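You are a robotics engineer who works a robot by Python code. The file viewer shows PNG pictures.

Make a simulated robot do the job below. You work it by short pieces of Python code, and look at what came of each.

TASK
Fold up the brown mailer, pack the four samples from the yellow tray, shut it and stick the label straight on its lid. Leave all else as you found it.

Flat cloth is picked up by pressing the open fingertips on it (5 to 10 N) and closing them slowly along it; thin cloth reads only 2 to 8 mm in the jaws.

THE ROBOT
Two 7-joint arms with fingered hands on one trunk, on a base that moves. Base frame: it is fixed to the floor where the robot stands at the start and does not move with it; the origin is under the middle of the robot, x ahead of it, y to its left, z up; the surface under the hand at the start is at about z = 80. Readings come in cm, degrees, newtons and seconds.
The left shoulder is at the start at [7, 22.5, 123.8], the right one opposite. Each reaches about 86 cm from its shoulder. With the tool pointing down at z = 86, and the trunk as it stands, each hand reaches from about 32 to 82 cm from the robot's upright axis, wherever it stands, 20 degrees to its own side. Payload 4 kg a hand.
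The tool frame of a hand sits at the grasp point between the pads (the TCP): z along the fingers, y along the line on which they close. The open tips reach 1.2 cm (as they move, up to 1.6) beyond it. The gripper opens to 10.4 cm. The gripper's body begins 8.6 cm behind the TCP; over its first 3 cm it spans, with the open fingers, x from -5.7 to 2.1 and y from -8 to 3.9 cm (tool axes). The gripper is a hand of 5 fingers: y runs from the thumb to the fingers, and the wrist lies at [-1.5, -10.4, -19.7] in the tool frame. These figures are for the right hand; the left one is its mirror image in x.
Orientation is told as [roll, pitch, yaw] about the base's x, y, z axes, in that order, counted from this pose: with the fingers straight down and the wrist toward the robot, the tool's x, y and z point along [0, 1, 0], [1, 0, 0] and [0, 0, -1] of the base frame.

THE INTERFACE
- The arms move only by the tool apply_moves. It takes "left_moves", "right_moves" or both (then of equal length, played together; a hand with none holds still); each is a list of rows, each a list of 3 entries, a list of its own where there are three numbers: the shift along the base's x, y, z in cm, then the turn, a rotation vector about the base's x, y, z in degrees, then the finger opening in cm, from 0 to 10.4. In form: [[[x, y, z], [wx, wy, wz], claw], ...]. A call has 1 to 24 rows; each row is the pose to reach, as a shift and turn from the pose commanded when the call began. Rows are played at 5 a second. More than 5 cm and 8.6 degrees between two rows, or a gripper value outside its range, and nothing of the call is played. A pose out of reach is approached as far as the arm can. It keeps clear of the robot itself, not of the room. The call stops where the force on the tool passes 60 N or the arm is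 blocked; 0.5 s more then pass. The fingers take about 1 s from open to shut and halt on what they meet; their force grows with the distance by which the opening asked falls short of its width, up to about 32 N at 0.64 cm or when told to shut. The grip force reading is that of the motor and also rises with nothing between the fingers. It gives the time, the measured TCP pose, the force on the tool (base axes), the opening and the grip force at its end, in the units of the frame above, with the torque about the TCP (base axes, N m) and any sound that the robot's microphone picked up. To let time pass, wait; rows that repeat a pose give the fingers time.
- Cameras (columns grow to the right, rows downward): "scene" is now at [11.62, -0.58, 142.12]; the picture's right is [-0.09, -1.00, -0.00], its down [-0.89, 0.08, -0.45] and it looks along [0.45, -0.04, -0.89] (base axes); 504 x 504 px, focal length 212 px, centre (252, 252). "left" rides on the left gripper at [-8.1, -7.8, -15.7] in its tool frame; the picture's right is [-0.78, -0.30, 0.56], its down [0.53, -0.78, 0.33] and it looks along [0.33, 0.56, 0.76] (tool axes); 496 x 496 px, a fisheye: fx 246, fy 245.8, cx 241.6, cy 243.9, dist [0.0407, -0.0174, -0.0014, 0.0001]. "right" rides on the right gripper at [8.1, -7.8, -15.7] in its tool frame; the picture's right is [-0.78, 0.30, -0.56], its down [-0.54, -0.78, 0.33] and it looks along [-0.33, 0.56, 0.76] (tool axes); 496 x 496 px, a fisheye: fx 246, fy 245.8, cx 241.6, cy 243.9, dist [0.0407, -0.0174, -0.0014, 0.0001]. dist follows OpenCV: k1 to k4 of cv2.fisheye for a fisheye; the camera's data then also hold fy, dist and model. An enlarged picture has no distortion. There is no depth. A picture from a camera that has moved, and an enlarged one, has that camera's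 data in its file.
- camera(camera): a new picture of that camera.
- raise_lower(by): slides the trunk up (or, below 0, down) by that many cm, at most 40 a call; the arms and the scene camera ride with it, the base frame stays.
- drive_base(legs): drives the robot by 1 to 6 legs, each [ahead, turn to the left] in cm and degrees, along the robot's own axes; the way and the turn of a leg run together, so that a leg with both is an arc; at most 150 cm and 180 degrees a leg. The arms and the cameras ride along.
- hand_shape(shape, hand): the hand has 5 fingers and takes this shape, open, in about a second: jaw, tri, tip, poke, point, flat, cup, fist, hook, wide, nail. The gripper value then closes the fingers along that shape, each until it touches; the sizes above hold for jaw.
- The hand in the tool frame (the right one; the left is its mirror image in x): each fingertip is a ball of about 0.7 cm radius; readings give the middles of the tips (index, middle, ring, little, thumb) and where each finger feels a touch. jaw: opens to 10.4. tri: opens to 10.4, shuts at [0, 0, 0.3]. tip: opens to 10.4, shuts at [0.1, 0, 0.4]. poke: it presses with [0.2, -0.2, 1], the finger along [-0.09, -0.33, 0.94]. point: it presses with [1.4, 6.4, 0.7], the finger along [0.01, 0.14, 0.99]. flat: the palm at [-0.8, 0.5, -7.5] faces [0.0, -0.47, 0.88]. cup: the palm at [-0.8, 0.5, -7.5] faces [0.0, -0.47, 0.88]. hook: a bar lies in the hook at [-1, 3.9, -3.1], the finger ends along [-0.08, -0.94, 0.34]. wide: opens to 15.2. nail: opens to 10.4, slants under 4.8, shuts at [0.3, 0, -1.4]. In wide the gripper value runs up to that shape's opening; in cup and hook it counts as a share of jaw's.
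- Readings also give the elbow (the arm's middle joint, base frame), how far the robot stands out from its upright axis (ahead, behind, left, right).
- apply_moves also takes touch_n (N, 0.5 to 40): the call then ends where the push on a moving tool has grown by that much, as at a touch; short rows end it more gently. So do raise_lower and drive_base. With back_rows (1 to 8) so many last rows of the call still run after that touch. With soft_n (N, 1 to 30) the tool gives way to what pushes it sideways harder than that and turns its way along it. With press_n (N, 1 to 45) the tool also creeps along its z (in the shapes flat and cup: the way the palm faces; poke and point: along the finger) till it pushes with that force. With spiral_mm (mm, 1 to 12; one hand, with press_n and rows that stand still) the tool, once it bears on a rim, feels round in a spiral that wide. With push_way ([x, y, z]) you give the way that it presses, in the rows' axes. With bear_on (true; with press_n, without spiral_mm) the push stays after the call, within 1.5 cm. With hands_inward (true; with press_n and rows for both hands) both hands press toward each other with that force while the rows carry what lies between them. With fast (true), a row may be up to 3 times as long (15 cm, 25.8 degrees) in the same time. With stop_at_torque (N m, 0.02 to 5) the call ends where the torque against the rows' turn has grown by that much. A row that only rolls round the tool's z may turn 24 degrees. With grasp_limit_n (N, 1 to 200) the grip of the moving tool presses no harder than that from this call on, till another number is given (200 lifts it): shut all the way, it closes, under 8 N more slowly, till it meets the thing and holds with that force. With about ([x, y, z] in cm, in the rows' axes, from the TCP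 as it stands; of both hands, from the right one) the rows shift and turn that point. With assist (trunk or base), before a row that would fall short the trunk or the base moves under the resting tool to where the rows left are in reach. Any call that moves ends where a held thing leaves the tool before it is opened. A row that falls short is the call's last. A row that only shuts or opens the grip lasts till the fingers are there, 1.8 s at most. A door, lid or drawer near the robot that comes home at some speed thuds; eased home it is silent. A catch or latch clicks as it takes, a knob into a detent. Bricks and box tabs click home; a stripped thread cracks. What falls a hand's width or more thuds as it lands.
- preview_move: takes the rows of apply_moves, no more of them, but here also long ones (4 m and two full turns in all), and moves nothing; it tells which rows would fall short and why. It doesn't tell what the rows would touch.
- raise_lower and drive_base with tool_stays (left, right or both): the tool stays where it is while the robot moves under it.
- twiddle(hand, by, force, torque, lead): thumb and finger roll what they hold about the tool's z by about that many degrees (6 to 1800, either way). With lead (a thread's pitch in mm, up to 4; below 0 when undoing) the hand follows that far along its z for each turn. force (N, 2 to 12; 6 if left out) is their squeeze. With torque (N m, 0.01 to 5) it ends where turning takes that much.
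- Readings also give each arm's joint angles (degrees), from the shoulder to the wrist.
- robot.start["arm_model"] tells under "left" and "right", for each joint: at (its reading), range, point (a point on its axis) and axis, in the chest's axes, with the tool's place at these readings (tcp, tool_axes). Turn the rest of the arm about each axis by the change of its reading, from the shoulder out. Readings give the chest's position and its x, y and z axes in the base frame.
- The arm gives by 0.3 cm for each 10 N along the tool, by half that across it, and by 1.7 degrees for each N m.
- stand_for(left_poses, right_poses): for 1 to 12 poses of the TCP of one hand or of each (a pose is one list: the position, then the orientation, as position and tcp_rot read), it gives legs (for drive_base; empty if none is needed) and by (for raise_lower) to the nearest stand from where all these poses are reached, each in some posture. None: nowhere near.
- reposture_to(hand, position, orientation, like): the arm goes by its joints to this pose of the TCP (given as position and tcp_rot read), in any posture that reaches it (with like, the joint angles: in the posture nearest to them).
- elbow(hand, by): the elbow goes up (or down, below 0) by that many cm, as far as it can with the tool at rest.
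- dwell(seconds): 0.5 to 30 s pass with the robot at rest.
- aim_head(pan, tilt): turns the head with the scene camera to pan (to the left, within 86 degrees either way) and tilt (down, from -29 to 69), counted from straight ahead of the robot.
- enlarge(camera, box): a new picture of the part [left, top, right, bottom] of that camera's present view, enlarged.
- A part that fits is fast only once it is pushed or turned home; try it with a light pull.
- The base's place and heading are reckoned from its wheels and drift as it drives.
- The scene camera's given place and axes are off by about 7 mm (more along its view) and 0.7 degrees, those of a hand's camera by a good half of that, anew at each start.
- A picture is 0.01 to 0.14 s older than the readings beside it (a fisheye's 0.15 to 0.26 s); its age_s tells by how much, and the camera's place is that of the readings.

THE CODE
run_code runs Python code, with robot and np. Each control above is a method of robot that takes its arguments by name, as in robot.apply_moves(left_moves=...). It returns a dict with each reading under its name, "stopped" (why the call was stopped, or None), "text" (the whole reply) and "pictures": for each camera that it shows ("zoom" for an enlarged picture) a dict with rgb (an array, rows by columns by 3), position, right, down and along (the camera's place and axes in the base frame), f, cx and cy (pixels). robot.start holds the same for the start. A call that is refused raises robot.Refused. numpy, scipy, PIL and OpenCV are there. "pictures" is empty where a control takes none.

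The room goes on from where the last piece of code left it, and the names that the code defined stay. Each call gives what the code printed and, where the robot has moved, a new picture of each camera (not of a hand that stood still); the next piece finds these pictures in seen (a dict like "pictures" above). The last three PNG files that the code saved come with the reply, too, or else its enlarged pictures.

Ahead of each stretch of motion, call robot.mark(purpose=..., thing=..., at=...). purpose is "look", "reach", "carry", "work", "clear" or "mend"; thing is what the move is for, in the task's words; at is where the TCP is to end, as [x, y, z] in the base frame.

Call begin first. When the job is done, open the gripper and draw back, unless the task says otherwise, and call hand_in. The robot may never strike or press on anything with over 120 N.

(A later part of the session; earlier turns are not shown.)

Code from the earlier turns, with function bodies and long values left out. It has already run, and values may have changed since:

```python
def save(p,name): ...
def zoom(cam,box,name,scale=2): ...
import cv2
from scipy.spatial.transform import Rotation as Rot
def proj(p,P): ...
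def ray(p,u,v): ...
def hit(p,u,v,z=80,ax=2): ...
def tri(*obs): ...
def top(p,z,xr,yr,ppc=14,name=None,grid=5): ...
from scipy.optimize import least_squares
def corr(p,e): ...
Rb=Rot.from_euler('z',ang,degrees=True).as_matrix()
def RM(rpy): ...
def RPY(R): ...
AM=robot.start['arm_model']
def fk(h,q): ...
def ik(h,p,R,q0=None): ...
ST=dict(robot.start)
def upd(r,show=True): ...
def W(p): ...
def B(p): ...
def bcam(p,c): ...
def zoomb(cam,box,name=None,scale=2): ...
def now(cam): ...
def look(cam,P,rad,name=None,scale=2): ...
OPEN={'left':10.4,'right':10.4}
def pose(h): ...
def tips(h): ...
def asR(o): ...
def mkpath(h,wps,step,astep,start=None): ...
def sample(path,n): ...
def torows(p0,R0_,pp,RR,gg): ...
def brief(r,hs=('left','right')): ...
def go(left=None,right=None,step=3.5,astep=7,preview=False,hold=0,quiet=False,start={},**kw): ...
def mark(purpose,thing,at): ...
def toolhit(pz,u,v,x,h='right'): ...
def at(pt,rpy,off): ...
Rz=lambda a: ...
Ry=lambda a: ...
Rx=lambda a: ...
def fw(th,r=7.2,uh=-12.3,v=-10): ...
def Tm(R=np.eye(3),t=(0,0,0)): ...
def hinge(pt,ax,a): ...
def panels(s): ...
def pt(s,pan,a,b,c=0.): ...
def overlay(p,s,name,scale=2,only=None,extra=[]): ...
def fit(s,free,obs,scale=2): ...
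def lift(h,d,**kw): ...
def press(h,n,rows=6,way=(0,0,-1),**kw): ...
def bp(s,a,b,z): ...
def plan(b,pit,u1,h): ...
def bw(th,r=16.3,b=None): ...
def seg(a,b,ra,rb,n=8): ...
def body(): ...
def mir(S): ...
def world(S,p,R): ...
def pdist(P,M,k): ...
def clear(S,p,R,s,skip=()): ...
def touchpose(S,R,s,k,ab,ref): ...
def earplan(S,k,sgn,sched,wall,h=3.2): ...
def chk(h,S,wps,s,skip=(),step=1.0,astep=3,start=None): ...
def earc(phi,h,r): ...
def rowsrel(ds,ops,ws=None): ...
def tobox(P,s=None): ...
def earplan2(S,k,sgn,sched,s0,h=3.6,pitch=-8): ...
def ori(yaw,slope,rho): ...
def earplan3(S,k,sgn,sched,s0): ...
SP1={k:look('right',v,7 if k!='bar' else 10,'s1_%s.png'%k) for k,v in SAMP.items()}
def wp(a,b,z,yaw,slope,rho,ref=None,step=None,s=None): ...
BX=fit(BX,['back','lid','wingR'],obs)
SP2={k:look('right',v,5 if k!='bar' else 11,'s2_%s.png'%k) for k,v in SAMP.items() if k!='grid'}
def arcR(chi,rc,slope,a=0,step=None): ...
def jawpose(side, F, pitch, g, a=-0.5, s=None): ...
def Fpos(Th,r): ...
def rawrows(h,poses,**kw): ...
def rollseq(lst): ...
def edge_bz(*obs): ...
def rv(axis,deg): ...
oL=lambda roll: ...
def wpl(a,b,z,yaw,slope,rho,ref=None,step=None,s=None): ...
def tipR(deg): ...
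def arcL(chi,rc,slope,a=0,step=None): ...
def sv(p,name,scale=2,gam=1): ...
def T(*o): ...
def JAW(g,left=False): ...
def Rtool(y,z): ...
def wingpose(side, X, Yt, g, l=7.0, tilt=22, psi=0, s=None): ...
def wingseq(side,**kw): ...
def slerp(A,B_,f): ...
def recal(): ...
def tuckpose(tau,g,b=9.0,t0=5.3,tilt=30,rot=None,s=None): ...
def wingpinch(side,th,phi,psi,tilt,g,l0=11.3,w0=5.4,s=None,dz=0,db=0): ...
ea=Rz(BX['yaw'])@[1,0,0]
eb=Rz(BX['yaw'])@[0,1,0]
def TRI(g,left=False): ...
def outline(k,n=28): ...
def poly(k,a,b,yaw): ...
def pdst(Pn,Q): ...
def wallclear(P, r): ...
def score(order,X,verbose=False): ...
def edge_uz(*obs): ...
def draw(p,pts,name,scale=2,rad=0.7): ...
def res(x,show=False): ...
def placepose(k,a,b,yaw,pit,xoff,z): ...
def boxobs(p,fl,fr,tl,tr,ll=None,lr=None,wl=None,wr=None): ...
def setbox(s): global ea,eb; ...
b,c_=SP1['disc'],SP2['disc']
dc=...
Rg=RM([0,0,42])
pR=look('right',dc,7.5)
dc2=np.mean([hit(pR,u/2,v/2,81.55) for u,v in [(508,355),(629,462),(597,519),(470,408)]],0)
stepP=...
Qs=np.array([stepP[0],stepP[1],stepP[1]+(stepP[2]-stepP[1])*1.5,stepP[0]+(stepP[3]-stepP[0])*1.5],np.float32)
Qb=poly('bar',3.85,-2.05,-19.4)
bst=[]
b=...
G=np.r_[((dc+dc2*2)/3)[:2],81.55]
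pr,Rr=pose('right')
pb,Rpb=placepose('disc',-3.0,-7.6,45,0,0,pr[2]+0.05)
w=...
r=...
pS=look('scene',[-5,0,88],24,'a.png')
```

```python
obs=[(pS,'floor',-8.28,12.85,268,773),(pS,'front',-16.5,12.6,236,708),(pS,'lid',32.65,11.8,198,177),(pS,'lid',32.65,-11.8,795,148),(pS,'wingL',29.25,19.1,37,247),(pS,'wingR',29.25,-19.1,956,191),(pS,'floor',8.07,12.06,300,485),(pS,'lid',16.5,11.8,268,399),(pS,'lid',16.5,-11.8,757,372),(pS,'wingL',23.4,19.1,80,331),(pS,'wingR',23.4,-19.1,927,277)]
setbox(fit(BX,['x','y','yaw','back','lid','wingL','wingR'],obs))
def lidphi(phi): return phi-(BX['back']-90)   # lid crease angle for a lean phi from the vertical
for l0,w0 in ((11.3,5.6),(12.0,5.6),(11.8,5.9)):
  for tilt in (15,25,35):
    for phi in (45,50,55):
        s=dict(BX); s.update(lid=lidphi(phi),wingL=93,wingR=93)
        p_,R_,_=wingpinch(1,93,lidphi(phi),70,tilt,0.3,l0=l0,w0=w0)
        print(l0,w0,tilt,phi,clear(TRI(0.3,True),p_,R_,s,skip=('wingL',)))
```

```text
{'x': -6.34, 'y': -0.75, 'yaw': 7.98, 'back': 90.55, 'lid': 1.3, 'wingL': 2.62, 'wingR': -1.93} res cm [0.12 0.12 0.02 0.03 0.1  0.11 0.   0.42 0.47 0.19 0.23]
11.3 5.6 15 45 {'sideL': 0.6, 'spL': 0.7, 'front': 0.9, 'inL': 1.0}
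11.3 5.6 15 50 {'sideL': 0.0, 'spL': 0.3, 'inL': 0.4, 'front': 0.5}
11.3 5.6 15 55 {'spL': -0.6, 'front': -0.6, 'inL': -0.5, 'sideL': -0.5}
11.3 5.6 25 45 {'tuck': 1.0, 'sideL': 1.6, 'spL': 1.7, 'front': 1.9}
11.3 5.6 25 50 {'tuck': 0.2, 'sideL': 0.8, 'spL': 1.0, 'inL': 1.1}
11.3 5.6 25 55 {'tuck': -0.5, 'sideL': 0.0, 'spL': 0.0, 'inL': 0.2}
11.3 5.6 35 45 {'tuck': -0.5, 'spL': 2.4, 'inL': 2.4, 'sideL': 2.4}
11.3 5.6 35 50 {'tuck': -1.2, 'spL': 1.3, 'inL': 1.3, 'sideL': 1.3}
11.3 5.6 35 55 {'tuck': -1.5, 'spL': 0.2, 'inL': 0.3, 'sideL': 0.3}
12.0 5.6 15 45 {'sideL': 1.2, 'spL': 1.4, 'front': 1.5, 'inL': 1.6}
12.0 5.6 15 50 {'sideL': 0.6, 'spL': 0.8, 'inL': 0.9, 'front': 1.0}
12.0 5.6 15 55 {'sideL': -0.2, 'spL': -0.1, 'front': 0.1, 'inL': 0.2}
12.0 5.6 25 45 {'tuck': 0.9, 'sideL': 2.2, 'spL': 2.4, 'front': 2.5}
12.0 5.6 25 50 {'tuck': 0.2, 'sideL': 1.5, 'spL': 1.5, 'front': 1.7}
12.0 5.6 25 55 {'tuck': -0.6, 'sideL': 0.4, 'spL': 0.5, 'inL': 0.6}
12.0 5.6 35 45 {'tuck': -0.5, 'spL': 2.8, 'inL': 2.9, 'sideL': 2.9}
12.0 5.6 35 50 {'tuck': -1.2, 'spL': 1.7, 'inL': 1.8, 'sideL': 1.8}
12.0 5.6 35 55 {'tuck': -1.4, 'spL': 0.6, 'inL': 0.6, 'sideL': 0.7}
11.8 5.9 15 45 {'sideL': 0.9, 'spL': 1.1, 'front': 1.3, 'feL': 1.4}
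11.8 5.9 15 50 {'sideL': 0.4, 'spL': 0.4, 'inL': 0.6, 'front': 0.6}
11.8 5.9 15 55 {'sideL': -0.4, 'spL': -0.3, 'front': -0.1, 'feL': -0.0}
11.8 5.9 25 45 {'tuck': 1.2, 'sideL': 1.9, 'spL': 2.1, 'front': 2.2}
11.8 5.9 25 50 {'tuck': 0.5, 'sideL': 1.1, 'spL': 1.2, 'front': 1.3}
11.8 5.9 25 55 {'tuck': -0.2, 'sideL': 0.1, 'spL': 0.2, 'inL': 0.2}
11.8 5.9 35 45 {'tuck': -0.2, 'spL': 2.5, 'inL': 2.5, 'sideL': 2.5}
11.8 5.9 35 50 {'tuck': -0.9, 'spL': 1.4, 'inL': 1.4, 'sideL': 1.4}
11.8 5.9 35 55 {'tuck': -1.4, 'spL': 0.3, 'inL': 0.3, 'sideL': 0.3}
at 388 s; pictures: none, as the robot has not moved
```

```python
L0,W0,TILT=11.8,5.6,23
pr,Rr=pose('right')
preR=wingpinch(-1,0,None,5,TILT,5,w0=10.5,l0=L0+0.8)
w=[(pr+0.2*eb+0.2*ea+[0,0,2.5],Rr,5.3,2.0),(pr+0.4*eb+0.4*ea+[0,0,9.6],Rr,5.0),(bp(BX,-1.5,-17,95.5),slerp(Rr,preR[1],0.35),5),(bp(BX,4.5,-24,99.5),slerp(Rr,preR[1],0.8),5),preR]
chk('right',TRI(5.3),w[1:],BX,start=w[0][:2])
mark('clear','red disc sample',w[1][0])
r=rawrows('right',[(pr+[0,0,0.1],Rr,5.2)])
mark('reach','right lid wing of the mailer',wingpinch(-1,0,None,5,TILT,0,l0=L0,w0=W0)[0])
r=go(None,w,step=3.6,astep=7.5)
pS=look('scene',[-5,0,90],28,'a.png')
pR=look('right',pt(BX,'wingR',27,-16),9); overlay(pR,BX,'b.png')
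```

```text
[('inR', (0.8, [-8.0, -8.5, 84.7])), ('spR', (0.8, [-8.0, -8.5, 84.7])), ('front', (1.2, [-8.0, -8.5, 84.7])), ('sideR', (1.5, [-8.0, -8.5, 84.7])), ('feR', (1.8, [-8.0, -8.4, 85.9]))]
t 392.3 stopped: None
  left [ -1.42  23.68 100.18] [-65.1   0.2  11.3] F [ 0.56 -0.16  0.  ] T [ 0.01  0.01 -0.01] w 4.94 gf 0.1 q [-67.  88.  36. 112.  16.  16. 129.]
  right [  4.45 -22.25 101.27] [66.7  0.2  3. ] F [-0.66  0.55  0.6 ] T [-0.07 -0.02 -0.02] w 5.0 gf 0.1 q [ 23.  57. -34. 106. 104. -30.  28.]
  | right joints allow a turn about the tool's z of: [180.0, -170.0]
at 392 s; pictures: scene, right, a.png, b.png
```

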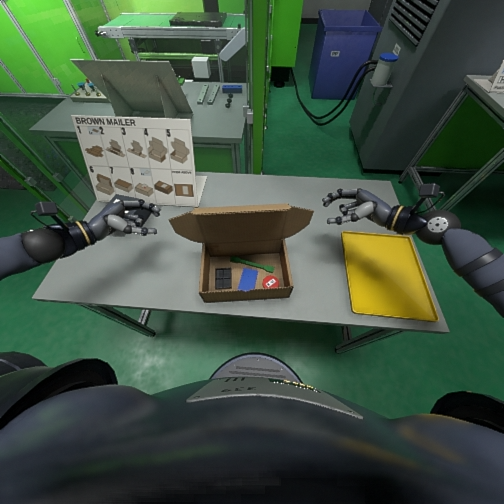

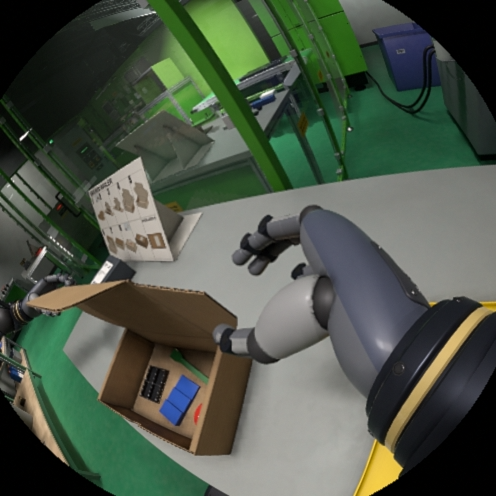

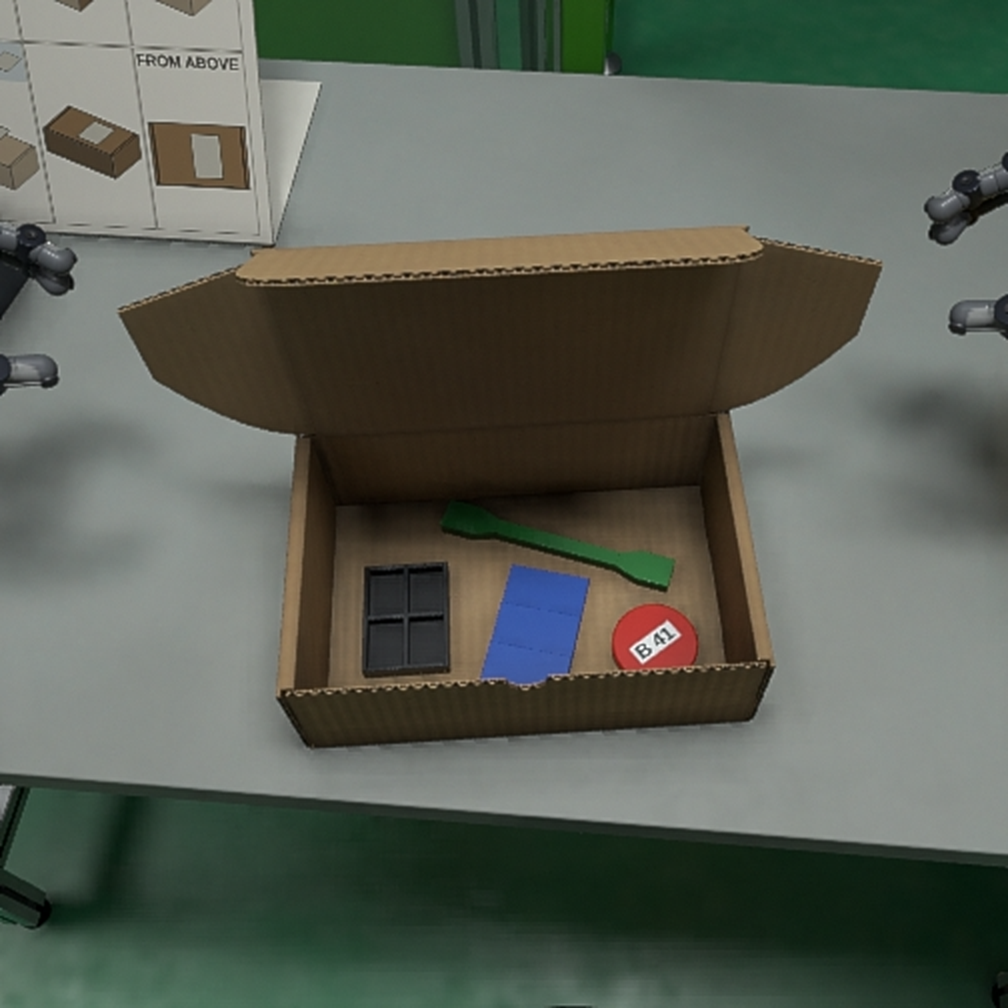

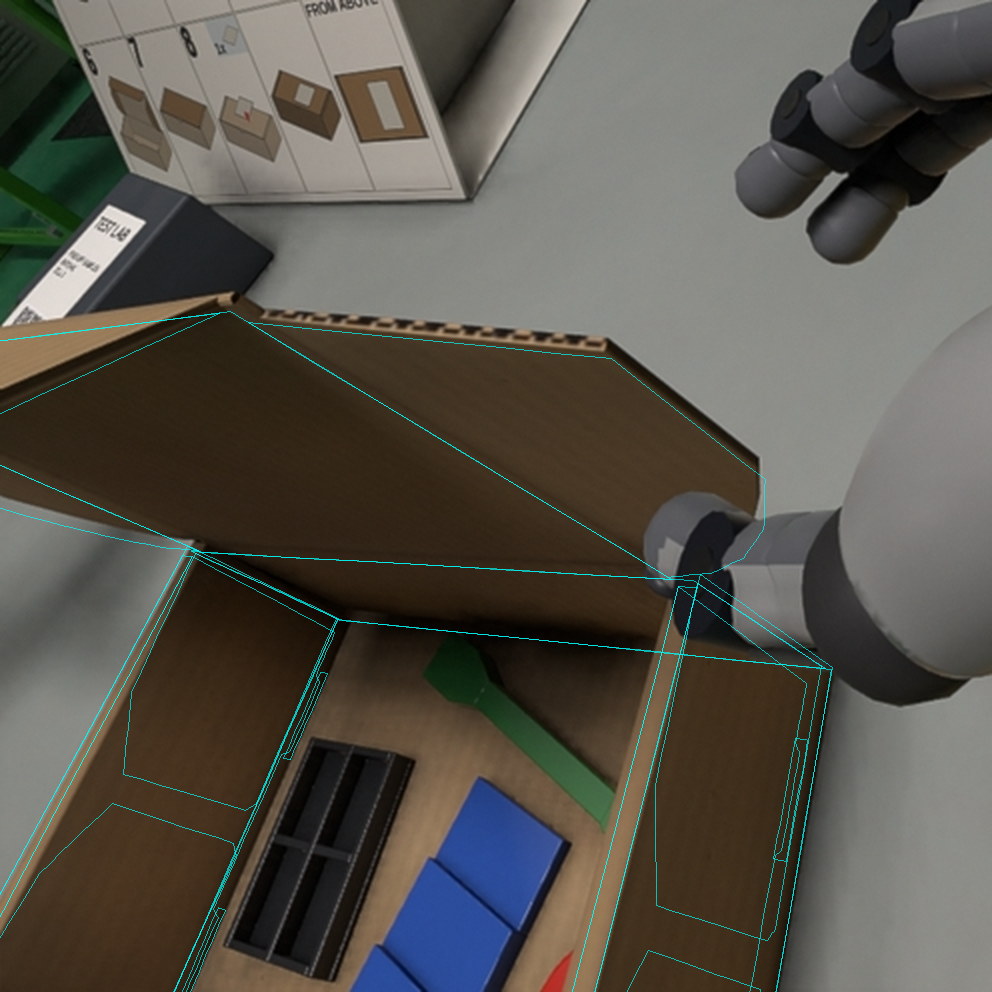

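```python
pL=look('left',pt(BX,'wingL',27,16),9); overlay(pL,BX,'a.png')
obs=boxobs(pS,(307,746),(753,718),(282,691),(768,661),(250,253),(750,228),(118,313),(882,263))+[(pR,'wingR',29.25,-19.1,607,342),(pR,'lid',32.65,-11.8,234,297),(pR,'floor',8.28,-12.85,833,668)]
s=fit(BX,['x','y','z','yaw','back','lid','wingL','wingR'],obs)
FOLD=[(0,4,0),(3,11,0.1),(7,18,0.25),(13,25.5,0.4),(21,33,0.45),(30,40.5,0.45),(40,48,0.4),(50,54.5,0.35),(60,60,0.3),(70,64,0.25),(79,67,0.2),(87,69,0.2),(93,70,0.2)]
def foldrows(side): return [wingpinch(side,th,None,psi,TILT,0,l0=L0,w0=W0,db=-d) for th,psi,d in FOLD]
def lowrows(side,phis): return [wingpinch(side,93,lidphi(ph),70,TILT,0,l0=L0,w0=W0,db=-0.2) for ph in phis]
PH=[8,15,22,29,36,43,50]
def two(L_,R_,preview=False,**kw):
    a={h+'_moves':torows(*pose(h),np.array([x[0] for x in w]),np.array([asR(x[1]) for x in w]),[x[2] for x in w]) for h,w in(('left',L_),('right',R_))}
    if preview: r=robot.preview_move(**a); print(r['text']); return r
    r=robot.apply_moves(**a,**kw); upd(r,False); OPEN['left']=L_[-1][2]; OPEN['right']=R_[-1][2]; return r
r_=two(foldrows(1)+lowrows(1,PH),foldrows(-1)+lowrows(-1,PH),preview=True)
```

```text
{'x': -6.39, 'y': -0.81, 'z': 0.34, 'yaw': 8.14, 'back': 78.93, 'lid': 18.73, 'wingL': 6.3, 'wingR': 0.18} res cm [0.24 0.22 0.12 0.05 0.13 0.14 0.12 0.14 0.21 0.31 0.22]
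left hand would fall short: row 7, 8, 9, 10, 11, 12, 13, 14, 15, 16, 17, 18, 19, 20 (row 7: joint 1, 2, 4 at its end (1 is at the shoulder); short by 1.1 cm and 7.0 degrees; another posture of the arm reaches the last pose; with assist the robot looks for a place from which the rows are in reach)
left fingertips at the last pose, as now bent (base frame): [[34.7, 10.0, 92.6], [34.2, 10.4, 91.0], [27.0, 9.6, 91.9], [26.0, 10.0, 91.1], [31.5, 4.5, 91.9]]
right fingertips at the last pose, as now bent (base frame): [[31.7, -18.0, 92.4], [31.0, -18.2, 90.7], [24.2, -15.8, 91.5], [23.2, -15.9, 90.8], [29.8, -11.8, 91.6]]
at 392 s; pictures: scene, a.png
```

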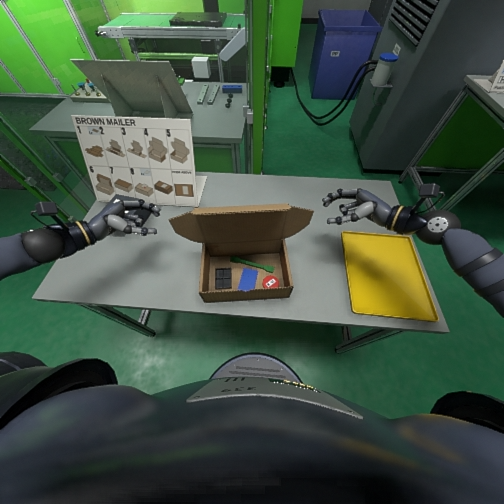

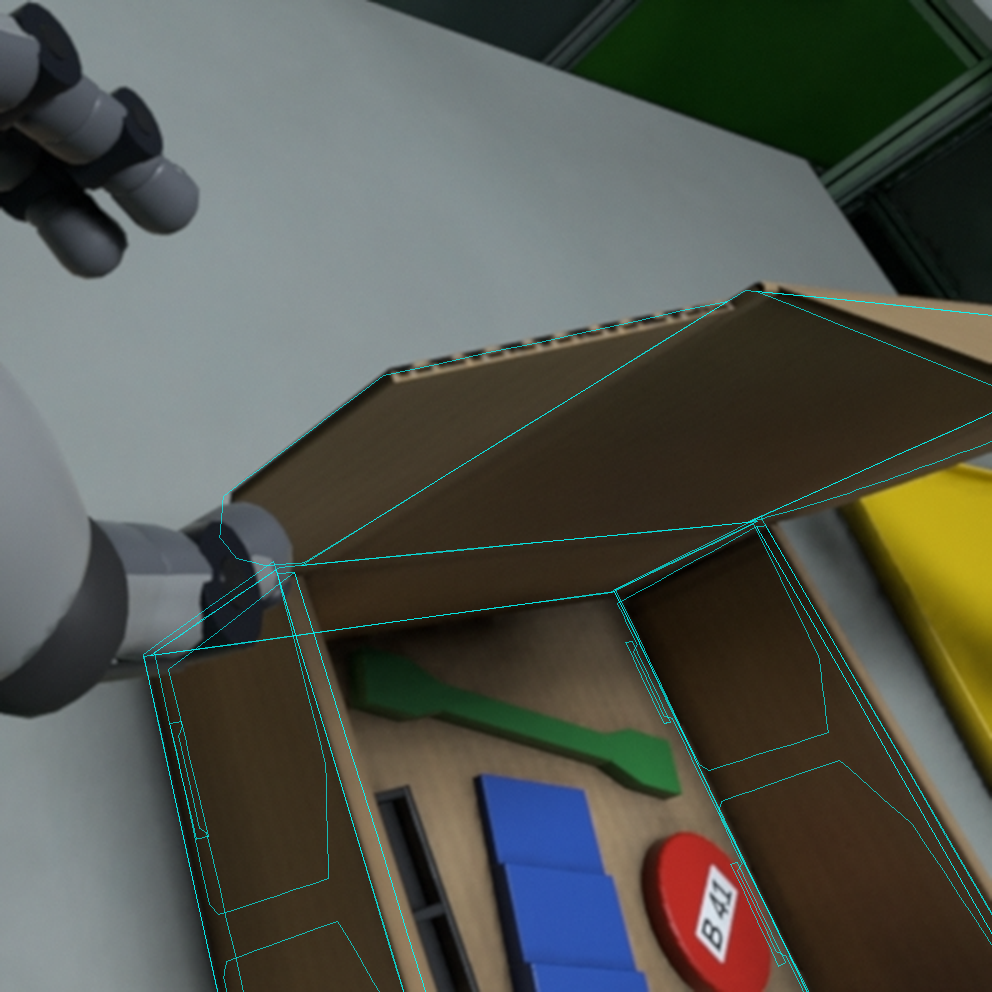

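```python
print([k for k in ST if 'chest' in k]); 
ck=[k for k in ST if 'chest' in k]
for k in ck: print(k,ST[k])
q0=np.array(ST['left_joint angles'],float); p_,R_,P_=fk('left',q0); print(p_,ST['left_position'])
```

```text
['chest position', 'chest axes']
chest position [-5.74, 0.77, 123.87]
chest axes [[0.9665, -0.2567, 0.0001], [0.2567, 0.9665, 0.0001], [-0.0001, -0.0001, 1.0]]
[ 46.93  30.3  -23.81] [47.44, 17.93, 100.18]
at 392 s; pictures: none, as the robot has not moved
```

```python
def chestT(): 
    A=np.array(ST['chest axes']).T; return Rb.T@A,B(ST['chest position'])
def FK(h,q):
    A,c=chestT(); p_,R_,P_=fk(h,q); return c+A@p_,A@R_,c+P_@A.T
def IKq(h,p_,R_,q0,w=0.02,elb=None):
    lo,hi=np.array(AM[h]['range']).T; q0=np.clip(q0,lo+0.6,hi-0.6)
    def r(q):
        a,Bm,P=FK(h,q); o=np.r_[a-p_,Rot.from_matrix(Bm@R_.T).as_rotvec()*30,w*(q-q0)/10]
        return o if elb is None else np.r_[o,(P[3][2]-elb)*0.3]
    s_=least_squares(r,q0,bounds=(lo+0.5,hi-0.5)); return s_.x,np.linalg.norm(s_.fun[:6])
pl,Rl=pose('left'); print(FK('left',q0)[0],pl,FK('left',q0)[2][3])
q=q0.copy()
for ez in range(121,92,-3):
    q,e=IKq('left',pl,Rl,q,elb=ez); print(ez,q.round(0),round(e,2),FK('left',q)[2][3].round(1))
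qt,e=IKq('left',pl,Rl,np.array([5,48,-5,105,95,-48,22.])); print(qt.round(0),e)
for f in np.linspace(0,1,9):
    a,Bm,P=FK('left',q0+(qt-q0)*f); print(round(f,2),a.round(1),RPY(Bm).round(0),clear(TRI(5,True),a,Bm,BX))
```

```text
[ -1.48  23.74 100.07] [ -1.42  23.68 100.18] [-40.78  48.94 122.4 ]
121 [-44.  85.  15. 112.   3.  16. 140.] 0.0 [-41.6  48.9 121. ]
118 [-34.  79.  10. 112. -23.  17. 163.] 0.0 [-43.1  48.4 118. ]
115 [-31.  76.   9. 112. -33.  19. 171.] 0.22 [-43.8  48.  116.2]
112 [-30.  74.   8. 111. -35.  20. 171.] 0.63 [-44.1  47.8 115.3]
109 [-29.  73.   8. 111. -36.  21. 171.] 1.04 [-44.3  47.5 114.5]
106 [-28.  71.   7. 110. -37.  22. 171.] 1.45 [-44.6  47.2 113.6]
103 [-27.  69.   7. 109. -38.  23. 171.] 1.87 [-44.8  46.9 112.7]
100 [-26.  67.   7. 109. -40.  24. 171.] 2.3 [-45.1  46.5 111.8]
97 [-25.  66.   7. 108. -41.  26. 171.] 2.72 [-45.3  46.1 110.9]
94 [-24.  64.   7. 107. -42.  27. 171.] 3.15 [-45.5  45.6 109.9]
[-16.  46.  19. 112.  97. -48.  24.] 0.000498624316958854
0.0 [ -1.5  23.7 100.1] [-65.   0.  11.] {'wingL': 3.6, 'lid': 10.5, 'tuck': 11.8, 'sideL': 14.2}
0.12 [  1.   28.5 101.2] [-63.  -5.  22.] {'wingL': 6.7, 'lid': 14.0, 'tuck': 14.9, 'sideL': 17.5}
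0.25 [  2.1  32.7 101.4] [-60.  -7.  31.] {'wingL': 10.7, 'lid': 17.8, 'tuck': 18.6, 'table': 19.1}
0.38 [  2.2  35.7 100.7] [-58.  -7.  37.] {'wingL': 13.4, 'table': 18.6, 'lid': 20.5, 'tuck': 21.4}
0.5 [ 1.8 36.8 99.4] [-56.  -4.  39.] {'wingL': 14.3, 'table': 17.4, 'lid': 21.4, 'tuck': 22.6}
0.62 [ 1.1 35.8 98.1] [-55.  -1.  38.] {'wingL': 13.3, 'table': 16.1, 'lid': 20.5, 'sideL': 21.4}
0.75 [ 0.3 32.9 97.5] [-56.   3.  32.] {'wingL': 10.7, 'table': 15.3, 'lid': 17.9, 'sideL': 19.0}
0.88 [-0.4 28.7 98.1] [-60.   3.  23.] {'wingL': 7.0, 'lid': 14.3, 'table': 15.5, 'tuck': 16.0}
1.0 [ -1.4  23.7 100.2] [-65.   0.  11.] {'wingL': 3.5, 'lid': 10.4, 'tuck': 11.7, 'spL': 14.3}
at 392 s; pictures: none, as the robot has not moved
```

```python
preL=wingpinch(1,0,None,5,TILT,5,w0=11.0,l0=L0+0.8)
qt,e=IKq('left',preL[0],preL[1],np.array([0,45,5,112,97,-48,22.])); print(qt.round(0),e)
mark('reach','left lid wing of the mailer',preL[0])
r=robot.reposture_to(hand='left',position=[float(x) for x in W(preL[0])],orientation=[float(x) for x in RPY(Rb@preL[1])],like=[float(x) for x in qt]); upd(r,False); brief(r)
r_=two(foldrows(1)+lowrows(1,PH),foldrows(-1)+lowrows(-1,PH),preview=True)
pS=look('scene',[-5,0,90],28); overlay(pS,BX,'a.png')
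```

```text
[-17.  43.  21. 115.  96. -48.  27.] 0.0003583169910493767
t 395.7 stopped: None
  left [ -1.83  23.25 101.22] [-67.1   0.2  13. ] F [ 0.39 -0.31 -0.3 ] T [-0.03 -0.02 -0.06] w 4.94 gf 0.1 q [-20.  49.  19. 115. 100. -41.  26.]
  right [  4.38 -22.26 101.18] [66.7  0.1  3. ] F [ 0.45 -0.91  0.2 ] T [0.   0.02 0.  ] w 5.0 gf 0.0 q [ 23.  57. -34. 106. 104. -30.  28.]
left hand would fall short: row 7, 8, 9, 10, 11, 12, 13, 14, 15, 16, 17, 18, 19, 20 (row 7: joint 4 at its end (1 is at the shoulder); short by 0.5 cm and 3.0 degrees; another posture of the arm reaches the last pose; with assist the robot looks for a place from which the rows are in reach)
left fingertips at the last pose, as now bent (base frame): [[34.9, 10.0, 92.3], [34.4, 10.4, 90.8], [27.2, 9.6, 91.6], [26.2, 10.0, 90.9], [31.6, 4.4, 91.6]]
right fingertips at the last pose, as now bent (base frame): [[31.8, -18.1, 92.4], [31.1, -18.2, 90.8], [24.3, -15.8, 91.6], [23.2, -15.9, 90.9], [29.9, -11.8, 91.7]]
at 396 s; pictures: scene, left, a.png
```

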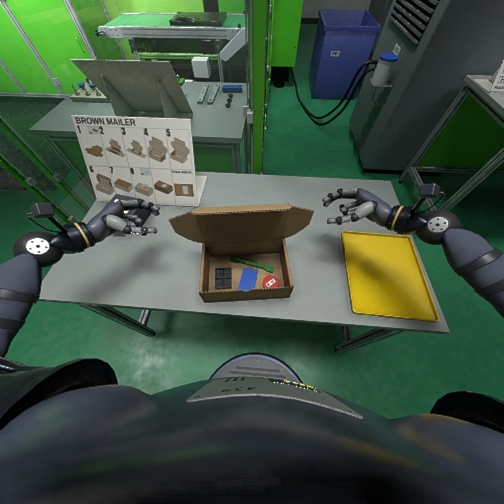

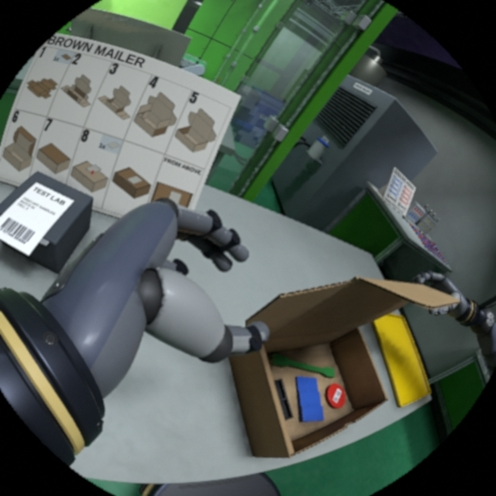

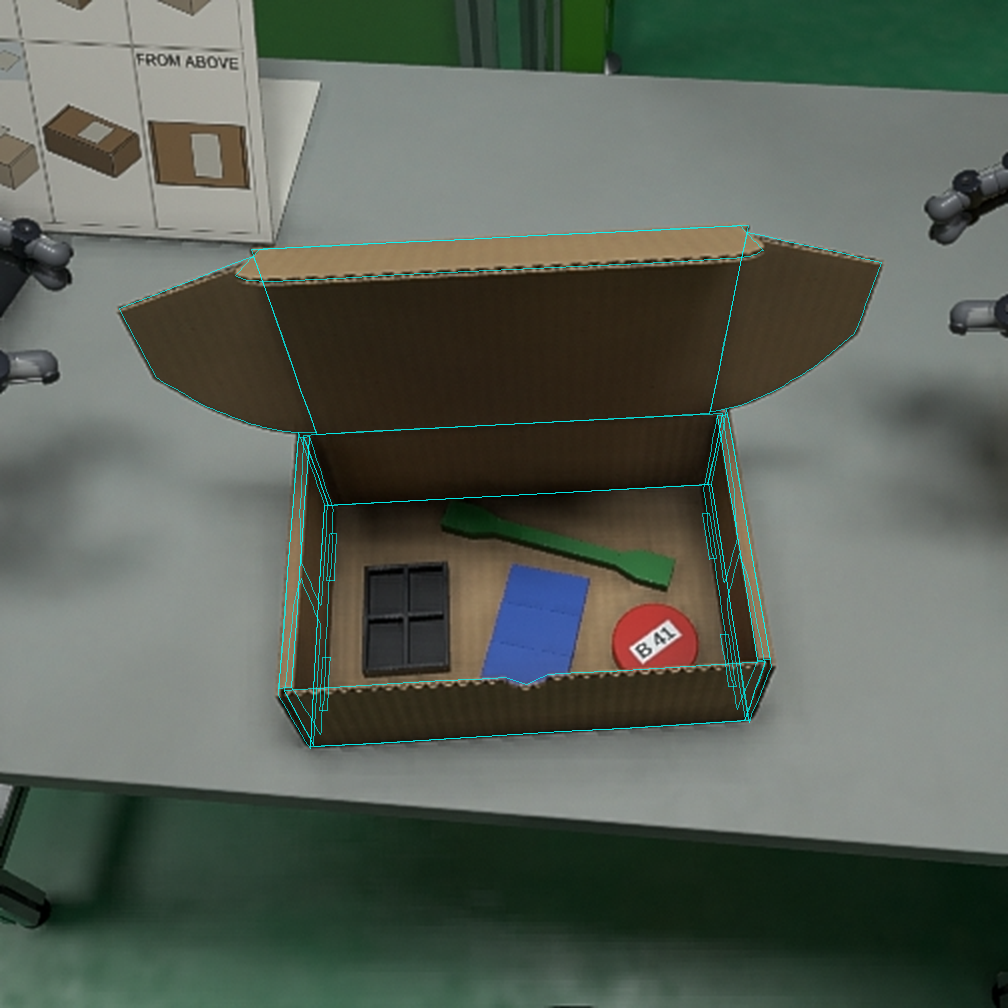

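```python
def track(h,poses,dz=0,q=None):
    q=np.array(ST[h+'_joint angles'],float) if q is None else q; lo,hi=np.array(AM[h]['range']).T; out=[]
    for x in poses:
        q,e=IKq(h,x[0]-[0,0,dz],asR(x[1]),q); out.append((q,e))
    Q=np.array([o[0] for o in out]); return round(max(o[1] for o in out),2),np.minimum(Q-lo,hi-Q).min(0).round(0),Q[-1].round(0)
for dz in (0,4,7,10,14):
    print(dz,'L',*track('left',foldrows(1)+lowrows(1,PH),dz),'R',*track('right',foldrows(-1)+lowrows(-1,PH),dz))
pp=lambda x:[[float(v) for v in W(x[0])],[float(v) for v in RPY(Rb@x[1])]]
LL=foldrows(1)+lowrows(1,PH); RR_=foldrows(-1)+lowrows(-1,PH); idx=[0,5,8,12,15,19]
try: print(robot.stand_for(left_poses=[sum(pp(LL[i]),[]) for i in idx],right_poses=[sum(pp(RR_[i]),[]) for i in idx])['text'])
except Exception as e: print(e)
```

```text
0 L 0.91 [ 16.   1. 126.   1.  75.  67.  30.] [-50. -18. -18. 132. -87. -30. 142.] R 0.0 [ 24.   2. 108.   8.  72.  63.  44.] [-42. -15. -28. 126. -77. -30. 128.]
4 L 0.0 [ 18.   1. 131.   5.  70.  74.  18.] [-48. -17. -15. 125. -94. -30. 154.] R 0.0 [ 24.   1. 108.  13.  67.  73.  33.] [-42. -18. -22. 119. -87. -23. 139.]
7 L 0.0 [ 20.   1. 133.  10.  66.  78.  10.] [-45. -15. -14. 119. -98. -32. 162.] R 0.0 [ 25.   1. 108.  18.  64.  78.  22.] [-40. -16. -21. 114. -94. -24. 150.]
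10 L 0.0 [ 23.   1. 133.  15.  62.  77.   3.] [ -43.  -12.  -14.  113. -102.  -34.  169.] R 0.0 [ 28.   1. 110.  22.  60.  83.  12.] [-37. -12. -22. 108. -99. -28. 160.]
14 L 0.77 [ 26.   1. 121.  23.  62.  63.   1.] [-34.   4. -26. 106. -90. -52. 171.] R 0.0 [ 32.   1. 110.  30.  57.  83.   1.] [ -33.   -8.  -23.   99. -104.  -32.  171.]
legs: []
by: 10.0
at 396 s; pictures: scene
```

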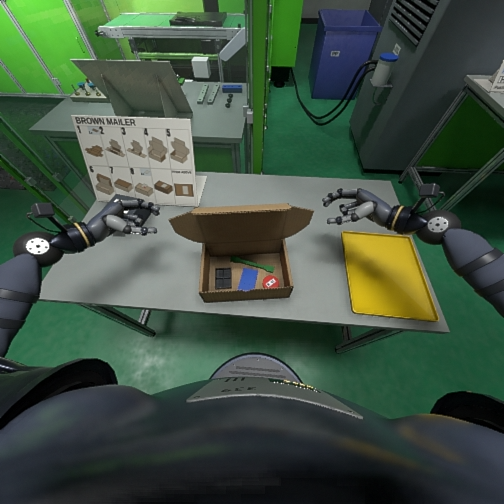

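```python
sh=lambda w,d:[(x[0]+np.array(d,float),x[1],x[2]) for x in w]
for d in [(0,0,-6),(0,0,-10),(8,0,0),(12,0,0),(7,0,-5)]:
    a={h+'_moves':torows(*pose(h),np.array([x[0] for x in w]),np.array([asR(x[1]) for x in w]),[x[2] for x in w]) for h,w in(('left',sh(LL,d)),('right',sh(RR_,d)))}
    t=robot.preview_move(**a)['text']; print(d,[l[:200] for l in t.split('\n') if 'fingertips' not in l])
    print('   L',*track('left',sh(LL,d)),'R',*track('right',sh(RR_,d)))
```

```text
(0, 0, -6) ['every row is in reach']
   L 0.0 [ 20.   1. 132.   8.  67.  77.  13.] [-46. -15. -15. 121. -97. -31. 159.] R 0.0 [ 25.   1. 108.  16.  65.  76.  25.] [-41. -17. -21. 116. -92. -24. 147.]
(0, 0, -10) ['every row is in reach']
   L 0.0 [ 23.   1. 133.  15.  62.  77.   3.] [ -43.  -12.  -14.  113. -102.  -34.  169.] R 0.0 [ 28.   1. 110.  22.  60.  83.  12.] [-37. -12. -22. 108. -99. -28. 160.]
(8, 0, 0) ['every row is in reach']
   L 0.0 [ 34.   1. 132.  10.  79.  63.  47.] [-32. -21. -14. 126. -71. -34. 125.] R 0.0 [ 44.   7. 107.  20.  65.  60.  50.] [-22. -10. -27. 119. -63. -43. 122.]
(12, 0, 0) ['every row is in reach']
   L 0.0 [ 42.   1. 135.  17.  80.  63.  51.] [-24. -21. -11. 121. -67. -37. 121.] R 0.0 [ 52.   8. 105.  27.  63.  59.  52.] [-14.  -9. -26. 114. -59. -45. 120.]
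(7, 0, -5) ['every row is in reach']
   L 0.0 [ 32.   1. 135.  15.  75.  72.  32.] [-34. -21. -10. 118. -83. -28. 140.] R 0.0 [ 37.   1. 107.  25.  62.  73.  46.] [-29. -22. -16. 112. -73. -23. 126.]
at 396 s; pictures: scene
```

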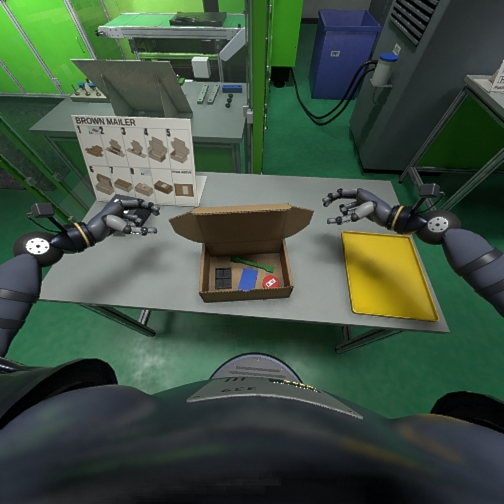

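```python
mark('reach','lid wings of the mailer',LL[0][0])
r=robot.raise_lower(by=7,tool_stays='both'); upd(r,False); brief(r)
wl=[wingpinch(1,BX['wingL'],None,4,TILT,3.2,l0=L0+0.1,w0=W0+0.3)]; wr=[wingpinch(-1,BX['wingR'],None,2,TILT,3.2,l0=L0+0.1,w0=W0+0.3)]
r=go(wl,wr,step=2.0,quiet=True); brief(r)
pL=look('left',pt(BX,'wingL',28,17),5); overlay(pL,BX,'a.png',only=['wingL','lid'])
pR=look('right',pt(BX,'wingR',28,-17),5); overlay(pR,BX,'b.png',only=['wingR','lid'])
r_=two(LL,RR_,preview=True)
```

```text
t 397.4 stopped: None
  left [ -1.85  23.29 101.21] [-67.1   0.2  13. ] F [-0.39  0.31  0.  ] T [-0.01 -0.   -0.01] w 4.94 gf 0.0 q [-18.  42.  14. 106. 102. -42.  12.]
  right [  4.41 -22.25 101.14] [66.7  0.2  3. ] F [0.65 0.28 0.1 ] T [-0.01 -0.    0.01] w 5.0 gf 0.1 q [ 17.  50. -32.  98. 109. -31.  13.]
t 398.5 stopped: None
  left [ -1.53  17.99 100.33] [-67.   -0.3  12. ] F [-0.06 -0.95  1.4 ] T [-0.04 -0.01  0.  ] w 3.03 gf 0.0 q [-16.  40.   7. 110.  94. -37.  18.]
  right [  4.1  -17.37 100.48] [67.1  0.1  5.6] F [-0.12 -0.34  0.2 ] T [ 0.   -0.01  0.  ] w 3.29 gf 0.1 q [ 20.  46. -37.  99. 103. -30.  17.]
  | left joints allow a turn about the tool's z of: [170.0, -160.0]
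  | right joints allow a turn about the tool's z of: [180.0, -120.0]
every row is in reach
left fingertips at the last pose, as now bent (base frame): [[34.4, 9.0, 92.5], [33.7, 9.4, 90.9], [27.1, 9.8, 91.8], [26.2, 10.1, 91.0], [32.5, 6.3, 91.9]]
right fingertips at the last pose, as now bent (base frame): [[31.3, -17.2, 92.6], [30.7, -17.5, 90.9], [24.1, -16.0, 91.7], [23.0, -16.1, 91.0], [29.9, -13.1, 91.8]]
at 398 s; pictures: scene, right, left, a.png, b.png
```

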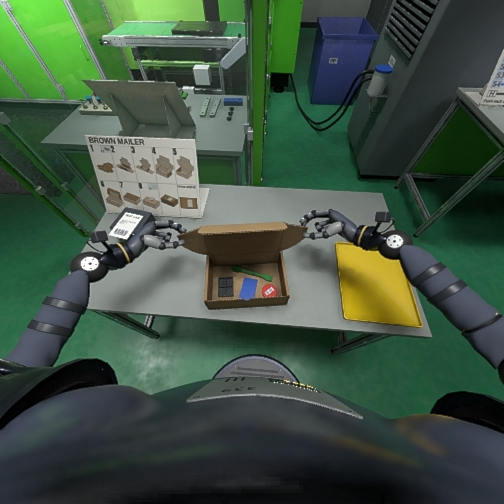

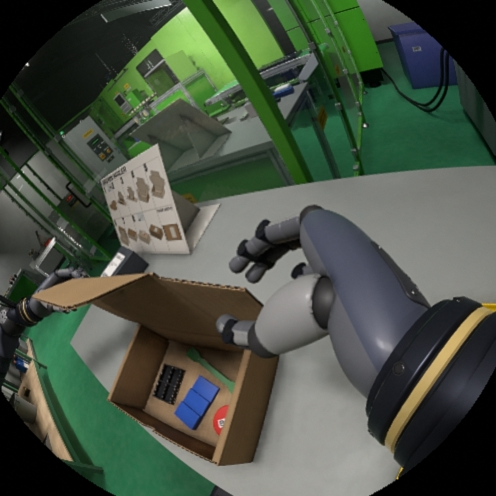

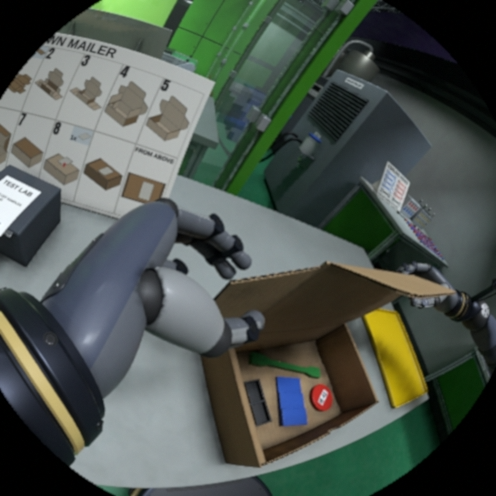

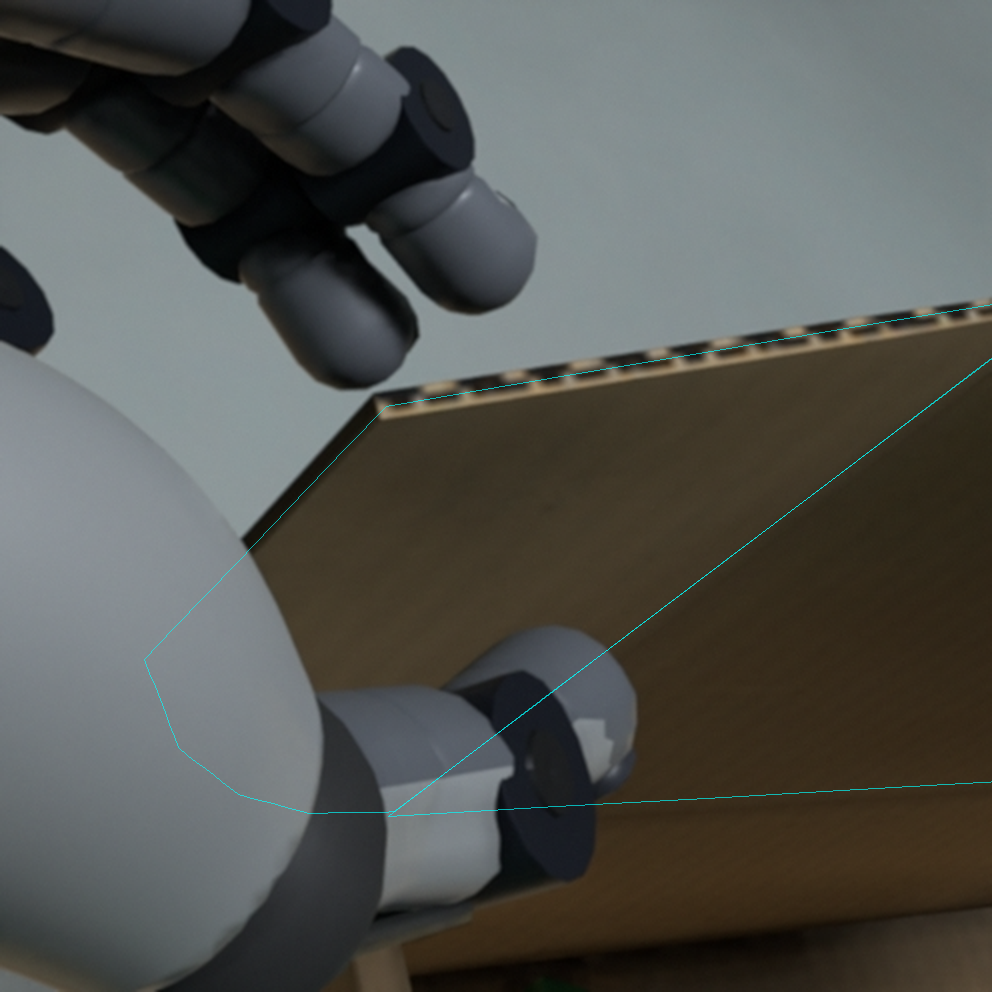

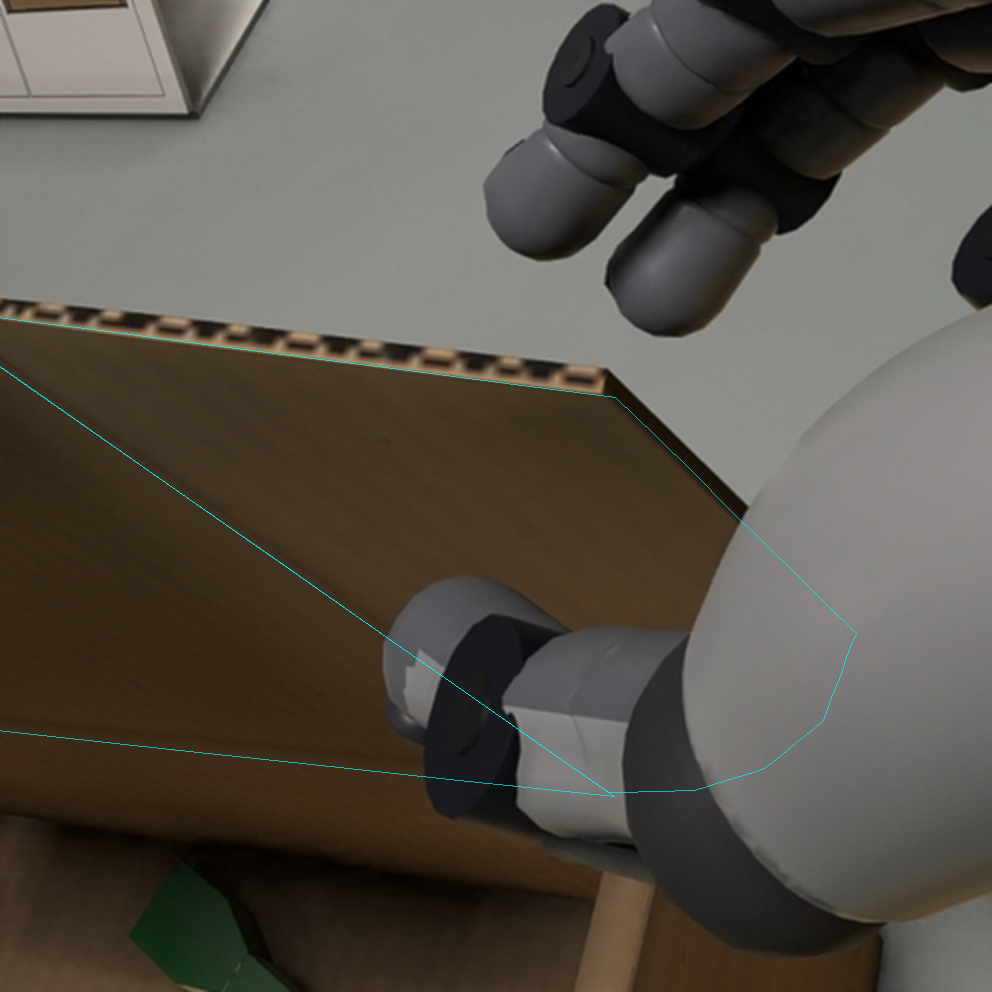

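```python
cl=lambda side,g:wingpinch(side,1.0 if side>0 else -1.0,None,4,TILT,g,l0=L0,w0=W0)
r=two([cl(1,1.6),cl(1,0),cl(1,0)],[cl(-1,1.6),cl(-1,0),cl(-1,0)],grasp_limit_n=28); brief(r)
mark('work','lid wings of the mailer',LL[12][0])
r=two(LL[1:8],RR_[1:8],touch_n=28); brief(r)
s=dict(BX); s.update(wingL=50,wingR=50)
pS=look('scene',[-5,0,92],24); overlay(pS,s,'a.png')
```

```text
t 400.8 stopped: None
  left [ -1.24  18.   100.3 ] [-67.    0.1  11.9] F [ 0.79 -0.62 -0.7 ] T [-0.03  0.06  0.05] w 0.01 gf 27.6 q [-16.  40.   6. 110.  93. -37.  19.]
  right [  3.8  -17.32 100.35] [67.2 -0.4  4.1] F [ 0.46  0.23 -0.3 ] T [-0.   -0.02  0.04] w 0.01 gf 27.3 q [ 19.  46. -38. 100. 101. -27.  19.]
  | left_mean force: [0.29, -1.28, 0.85]
  | left_touch: [[-0.99, 0.16, 0.44], [0.79, 0.23, 0.21], -, -, [-0.09, -0.02, 0.23]]
  | right_mean force: [0.27, 1.34, 0.2]
  | right_touch: [[0.88, -0.04, 0.38], [-0.82, 0.05, 0.24], -, -, [0.16, -0.29, 0.32]]
  | left joints allow a turn about the tool's z of: [170.0, -160.0]
  | right joints allow a turn about the tool's z of: [0.0, -160.0]
t 404.2 stopped: None
  left [ -5.39  15.03 100.25] [-66.7  -0.3  62.9] F [-0.95  4.72  2.8 ] T [ 0.02 -0.08  0.08] w 0.01 gf 28.1 q [ -7.  51. -46. 135. 135.  73. -19.]
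  right [ -1.15 -15.62 100.27] [ 66.9   0.1 -46.8] F [ 0.16 -4.1  -0.1 ] T [ 0.03 -0.02 -0.08] w 0.01 gf 28.6 q [-21.  -2. -16. 127. -21. -36.  89.]
  | left_touch: [[-0.69, 0.24, 0.44], [0.98, 0.19, 0.32], -, -, [0.03, -0.14, 0.16]]
  | right_touch: [[0.88, 0.0, 0.39], [-0.75, 0.17, 0.34], -, -, [0.08, -0.31, 0.2]]
  | left joints allow a turn about the tool's z of: [300.0, -30.0]
  | right joints allow a turn about the tool's z of: [10.0, -300.0]
at 404 s; pictures: scene, right, left, a.png
```

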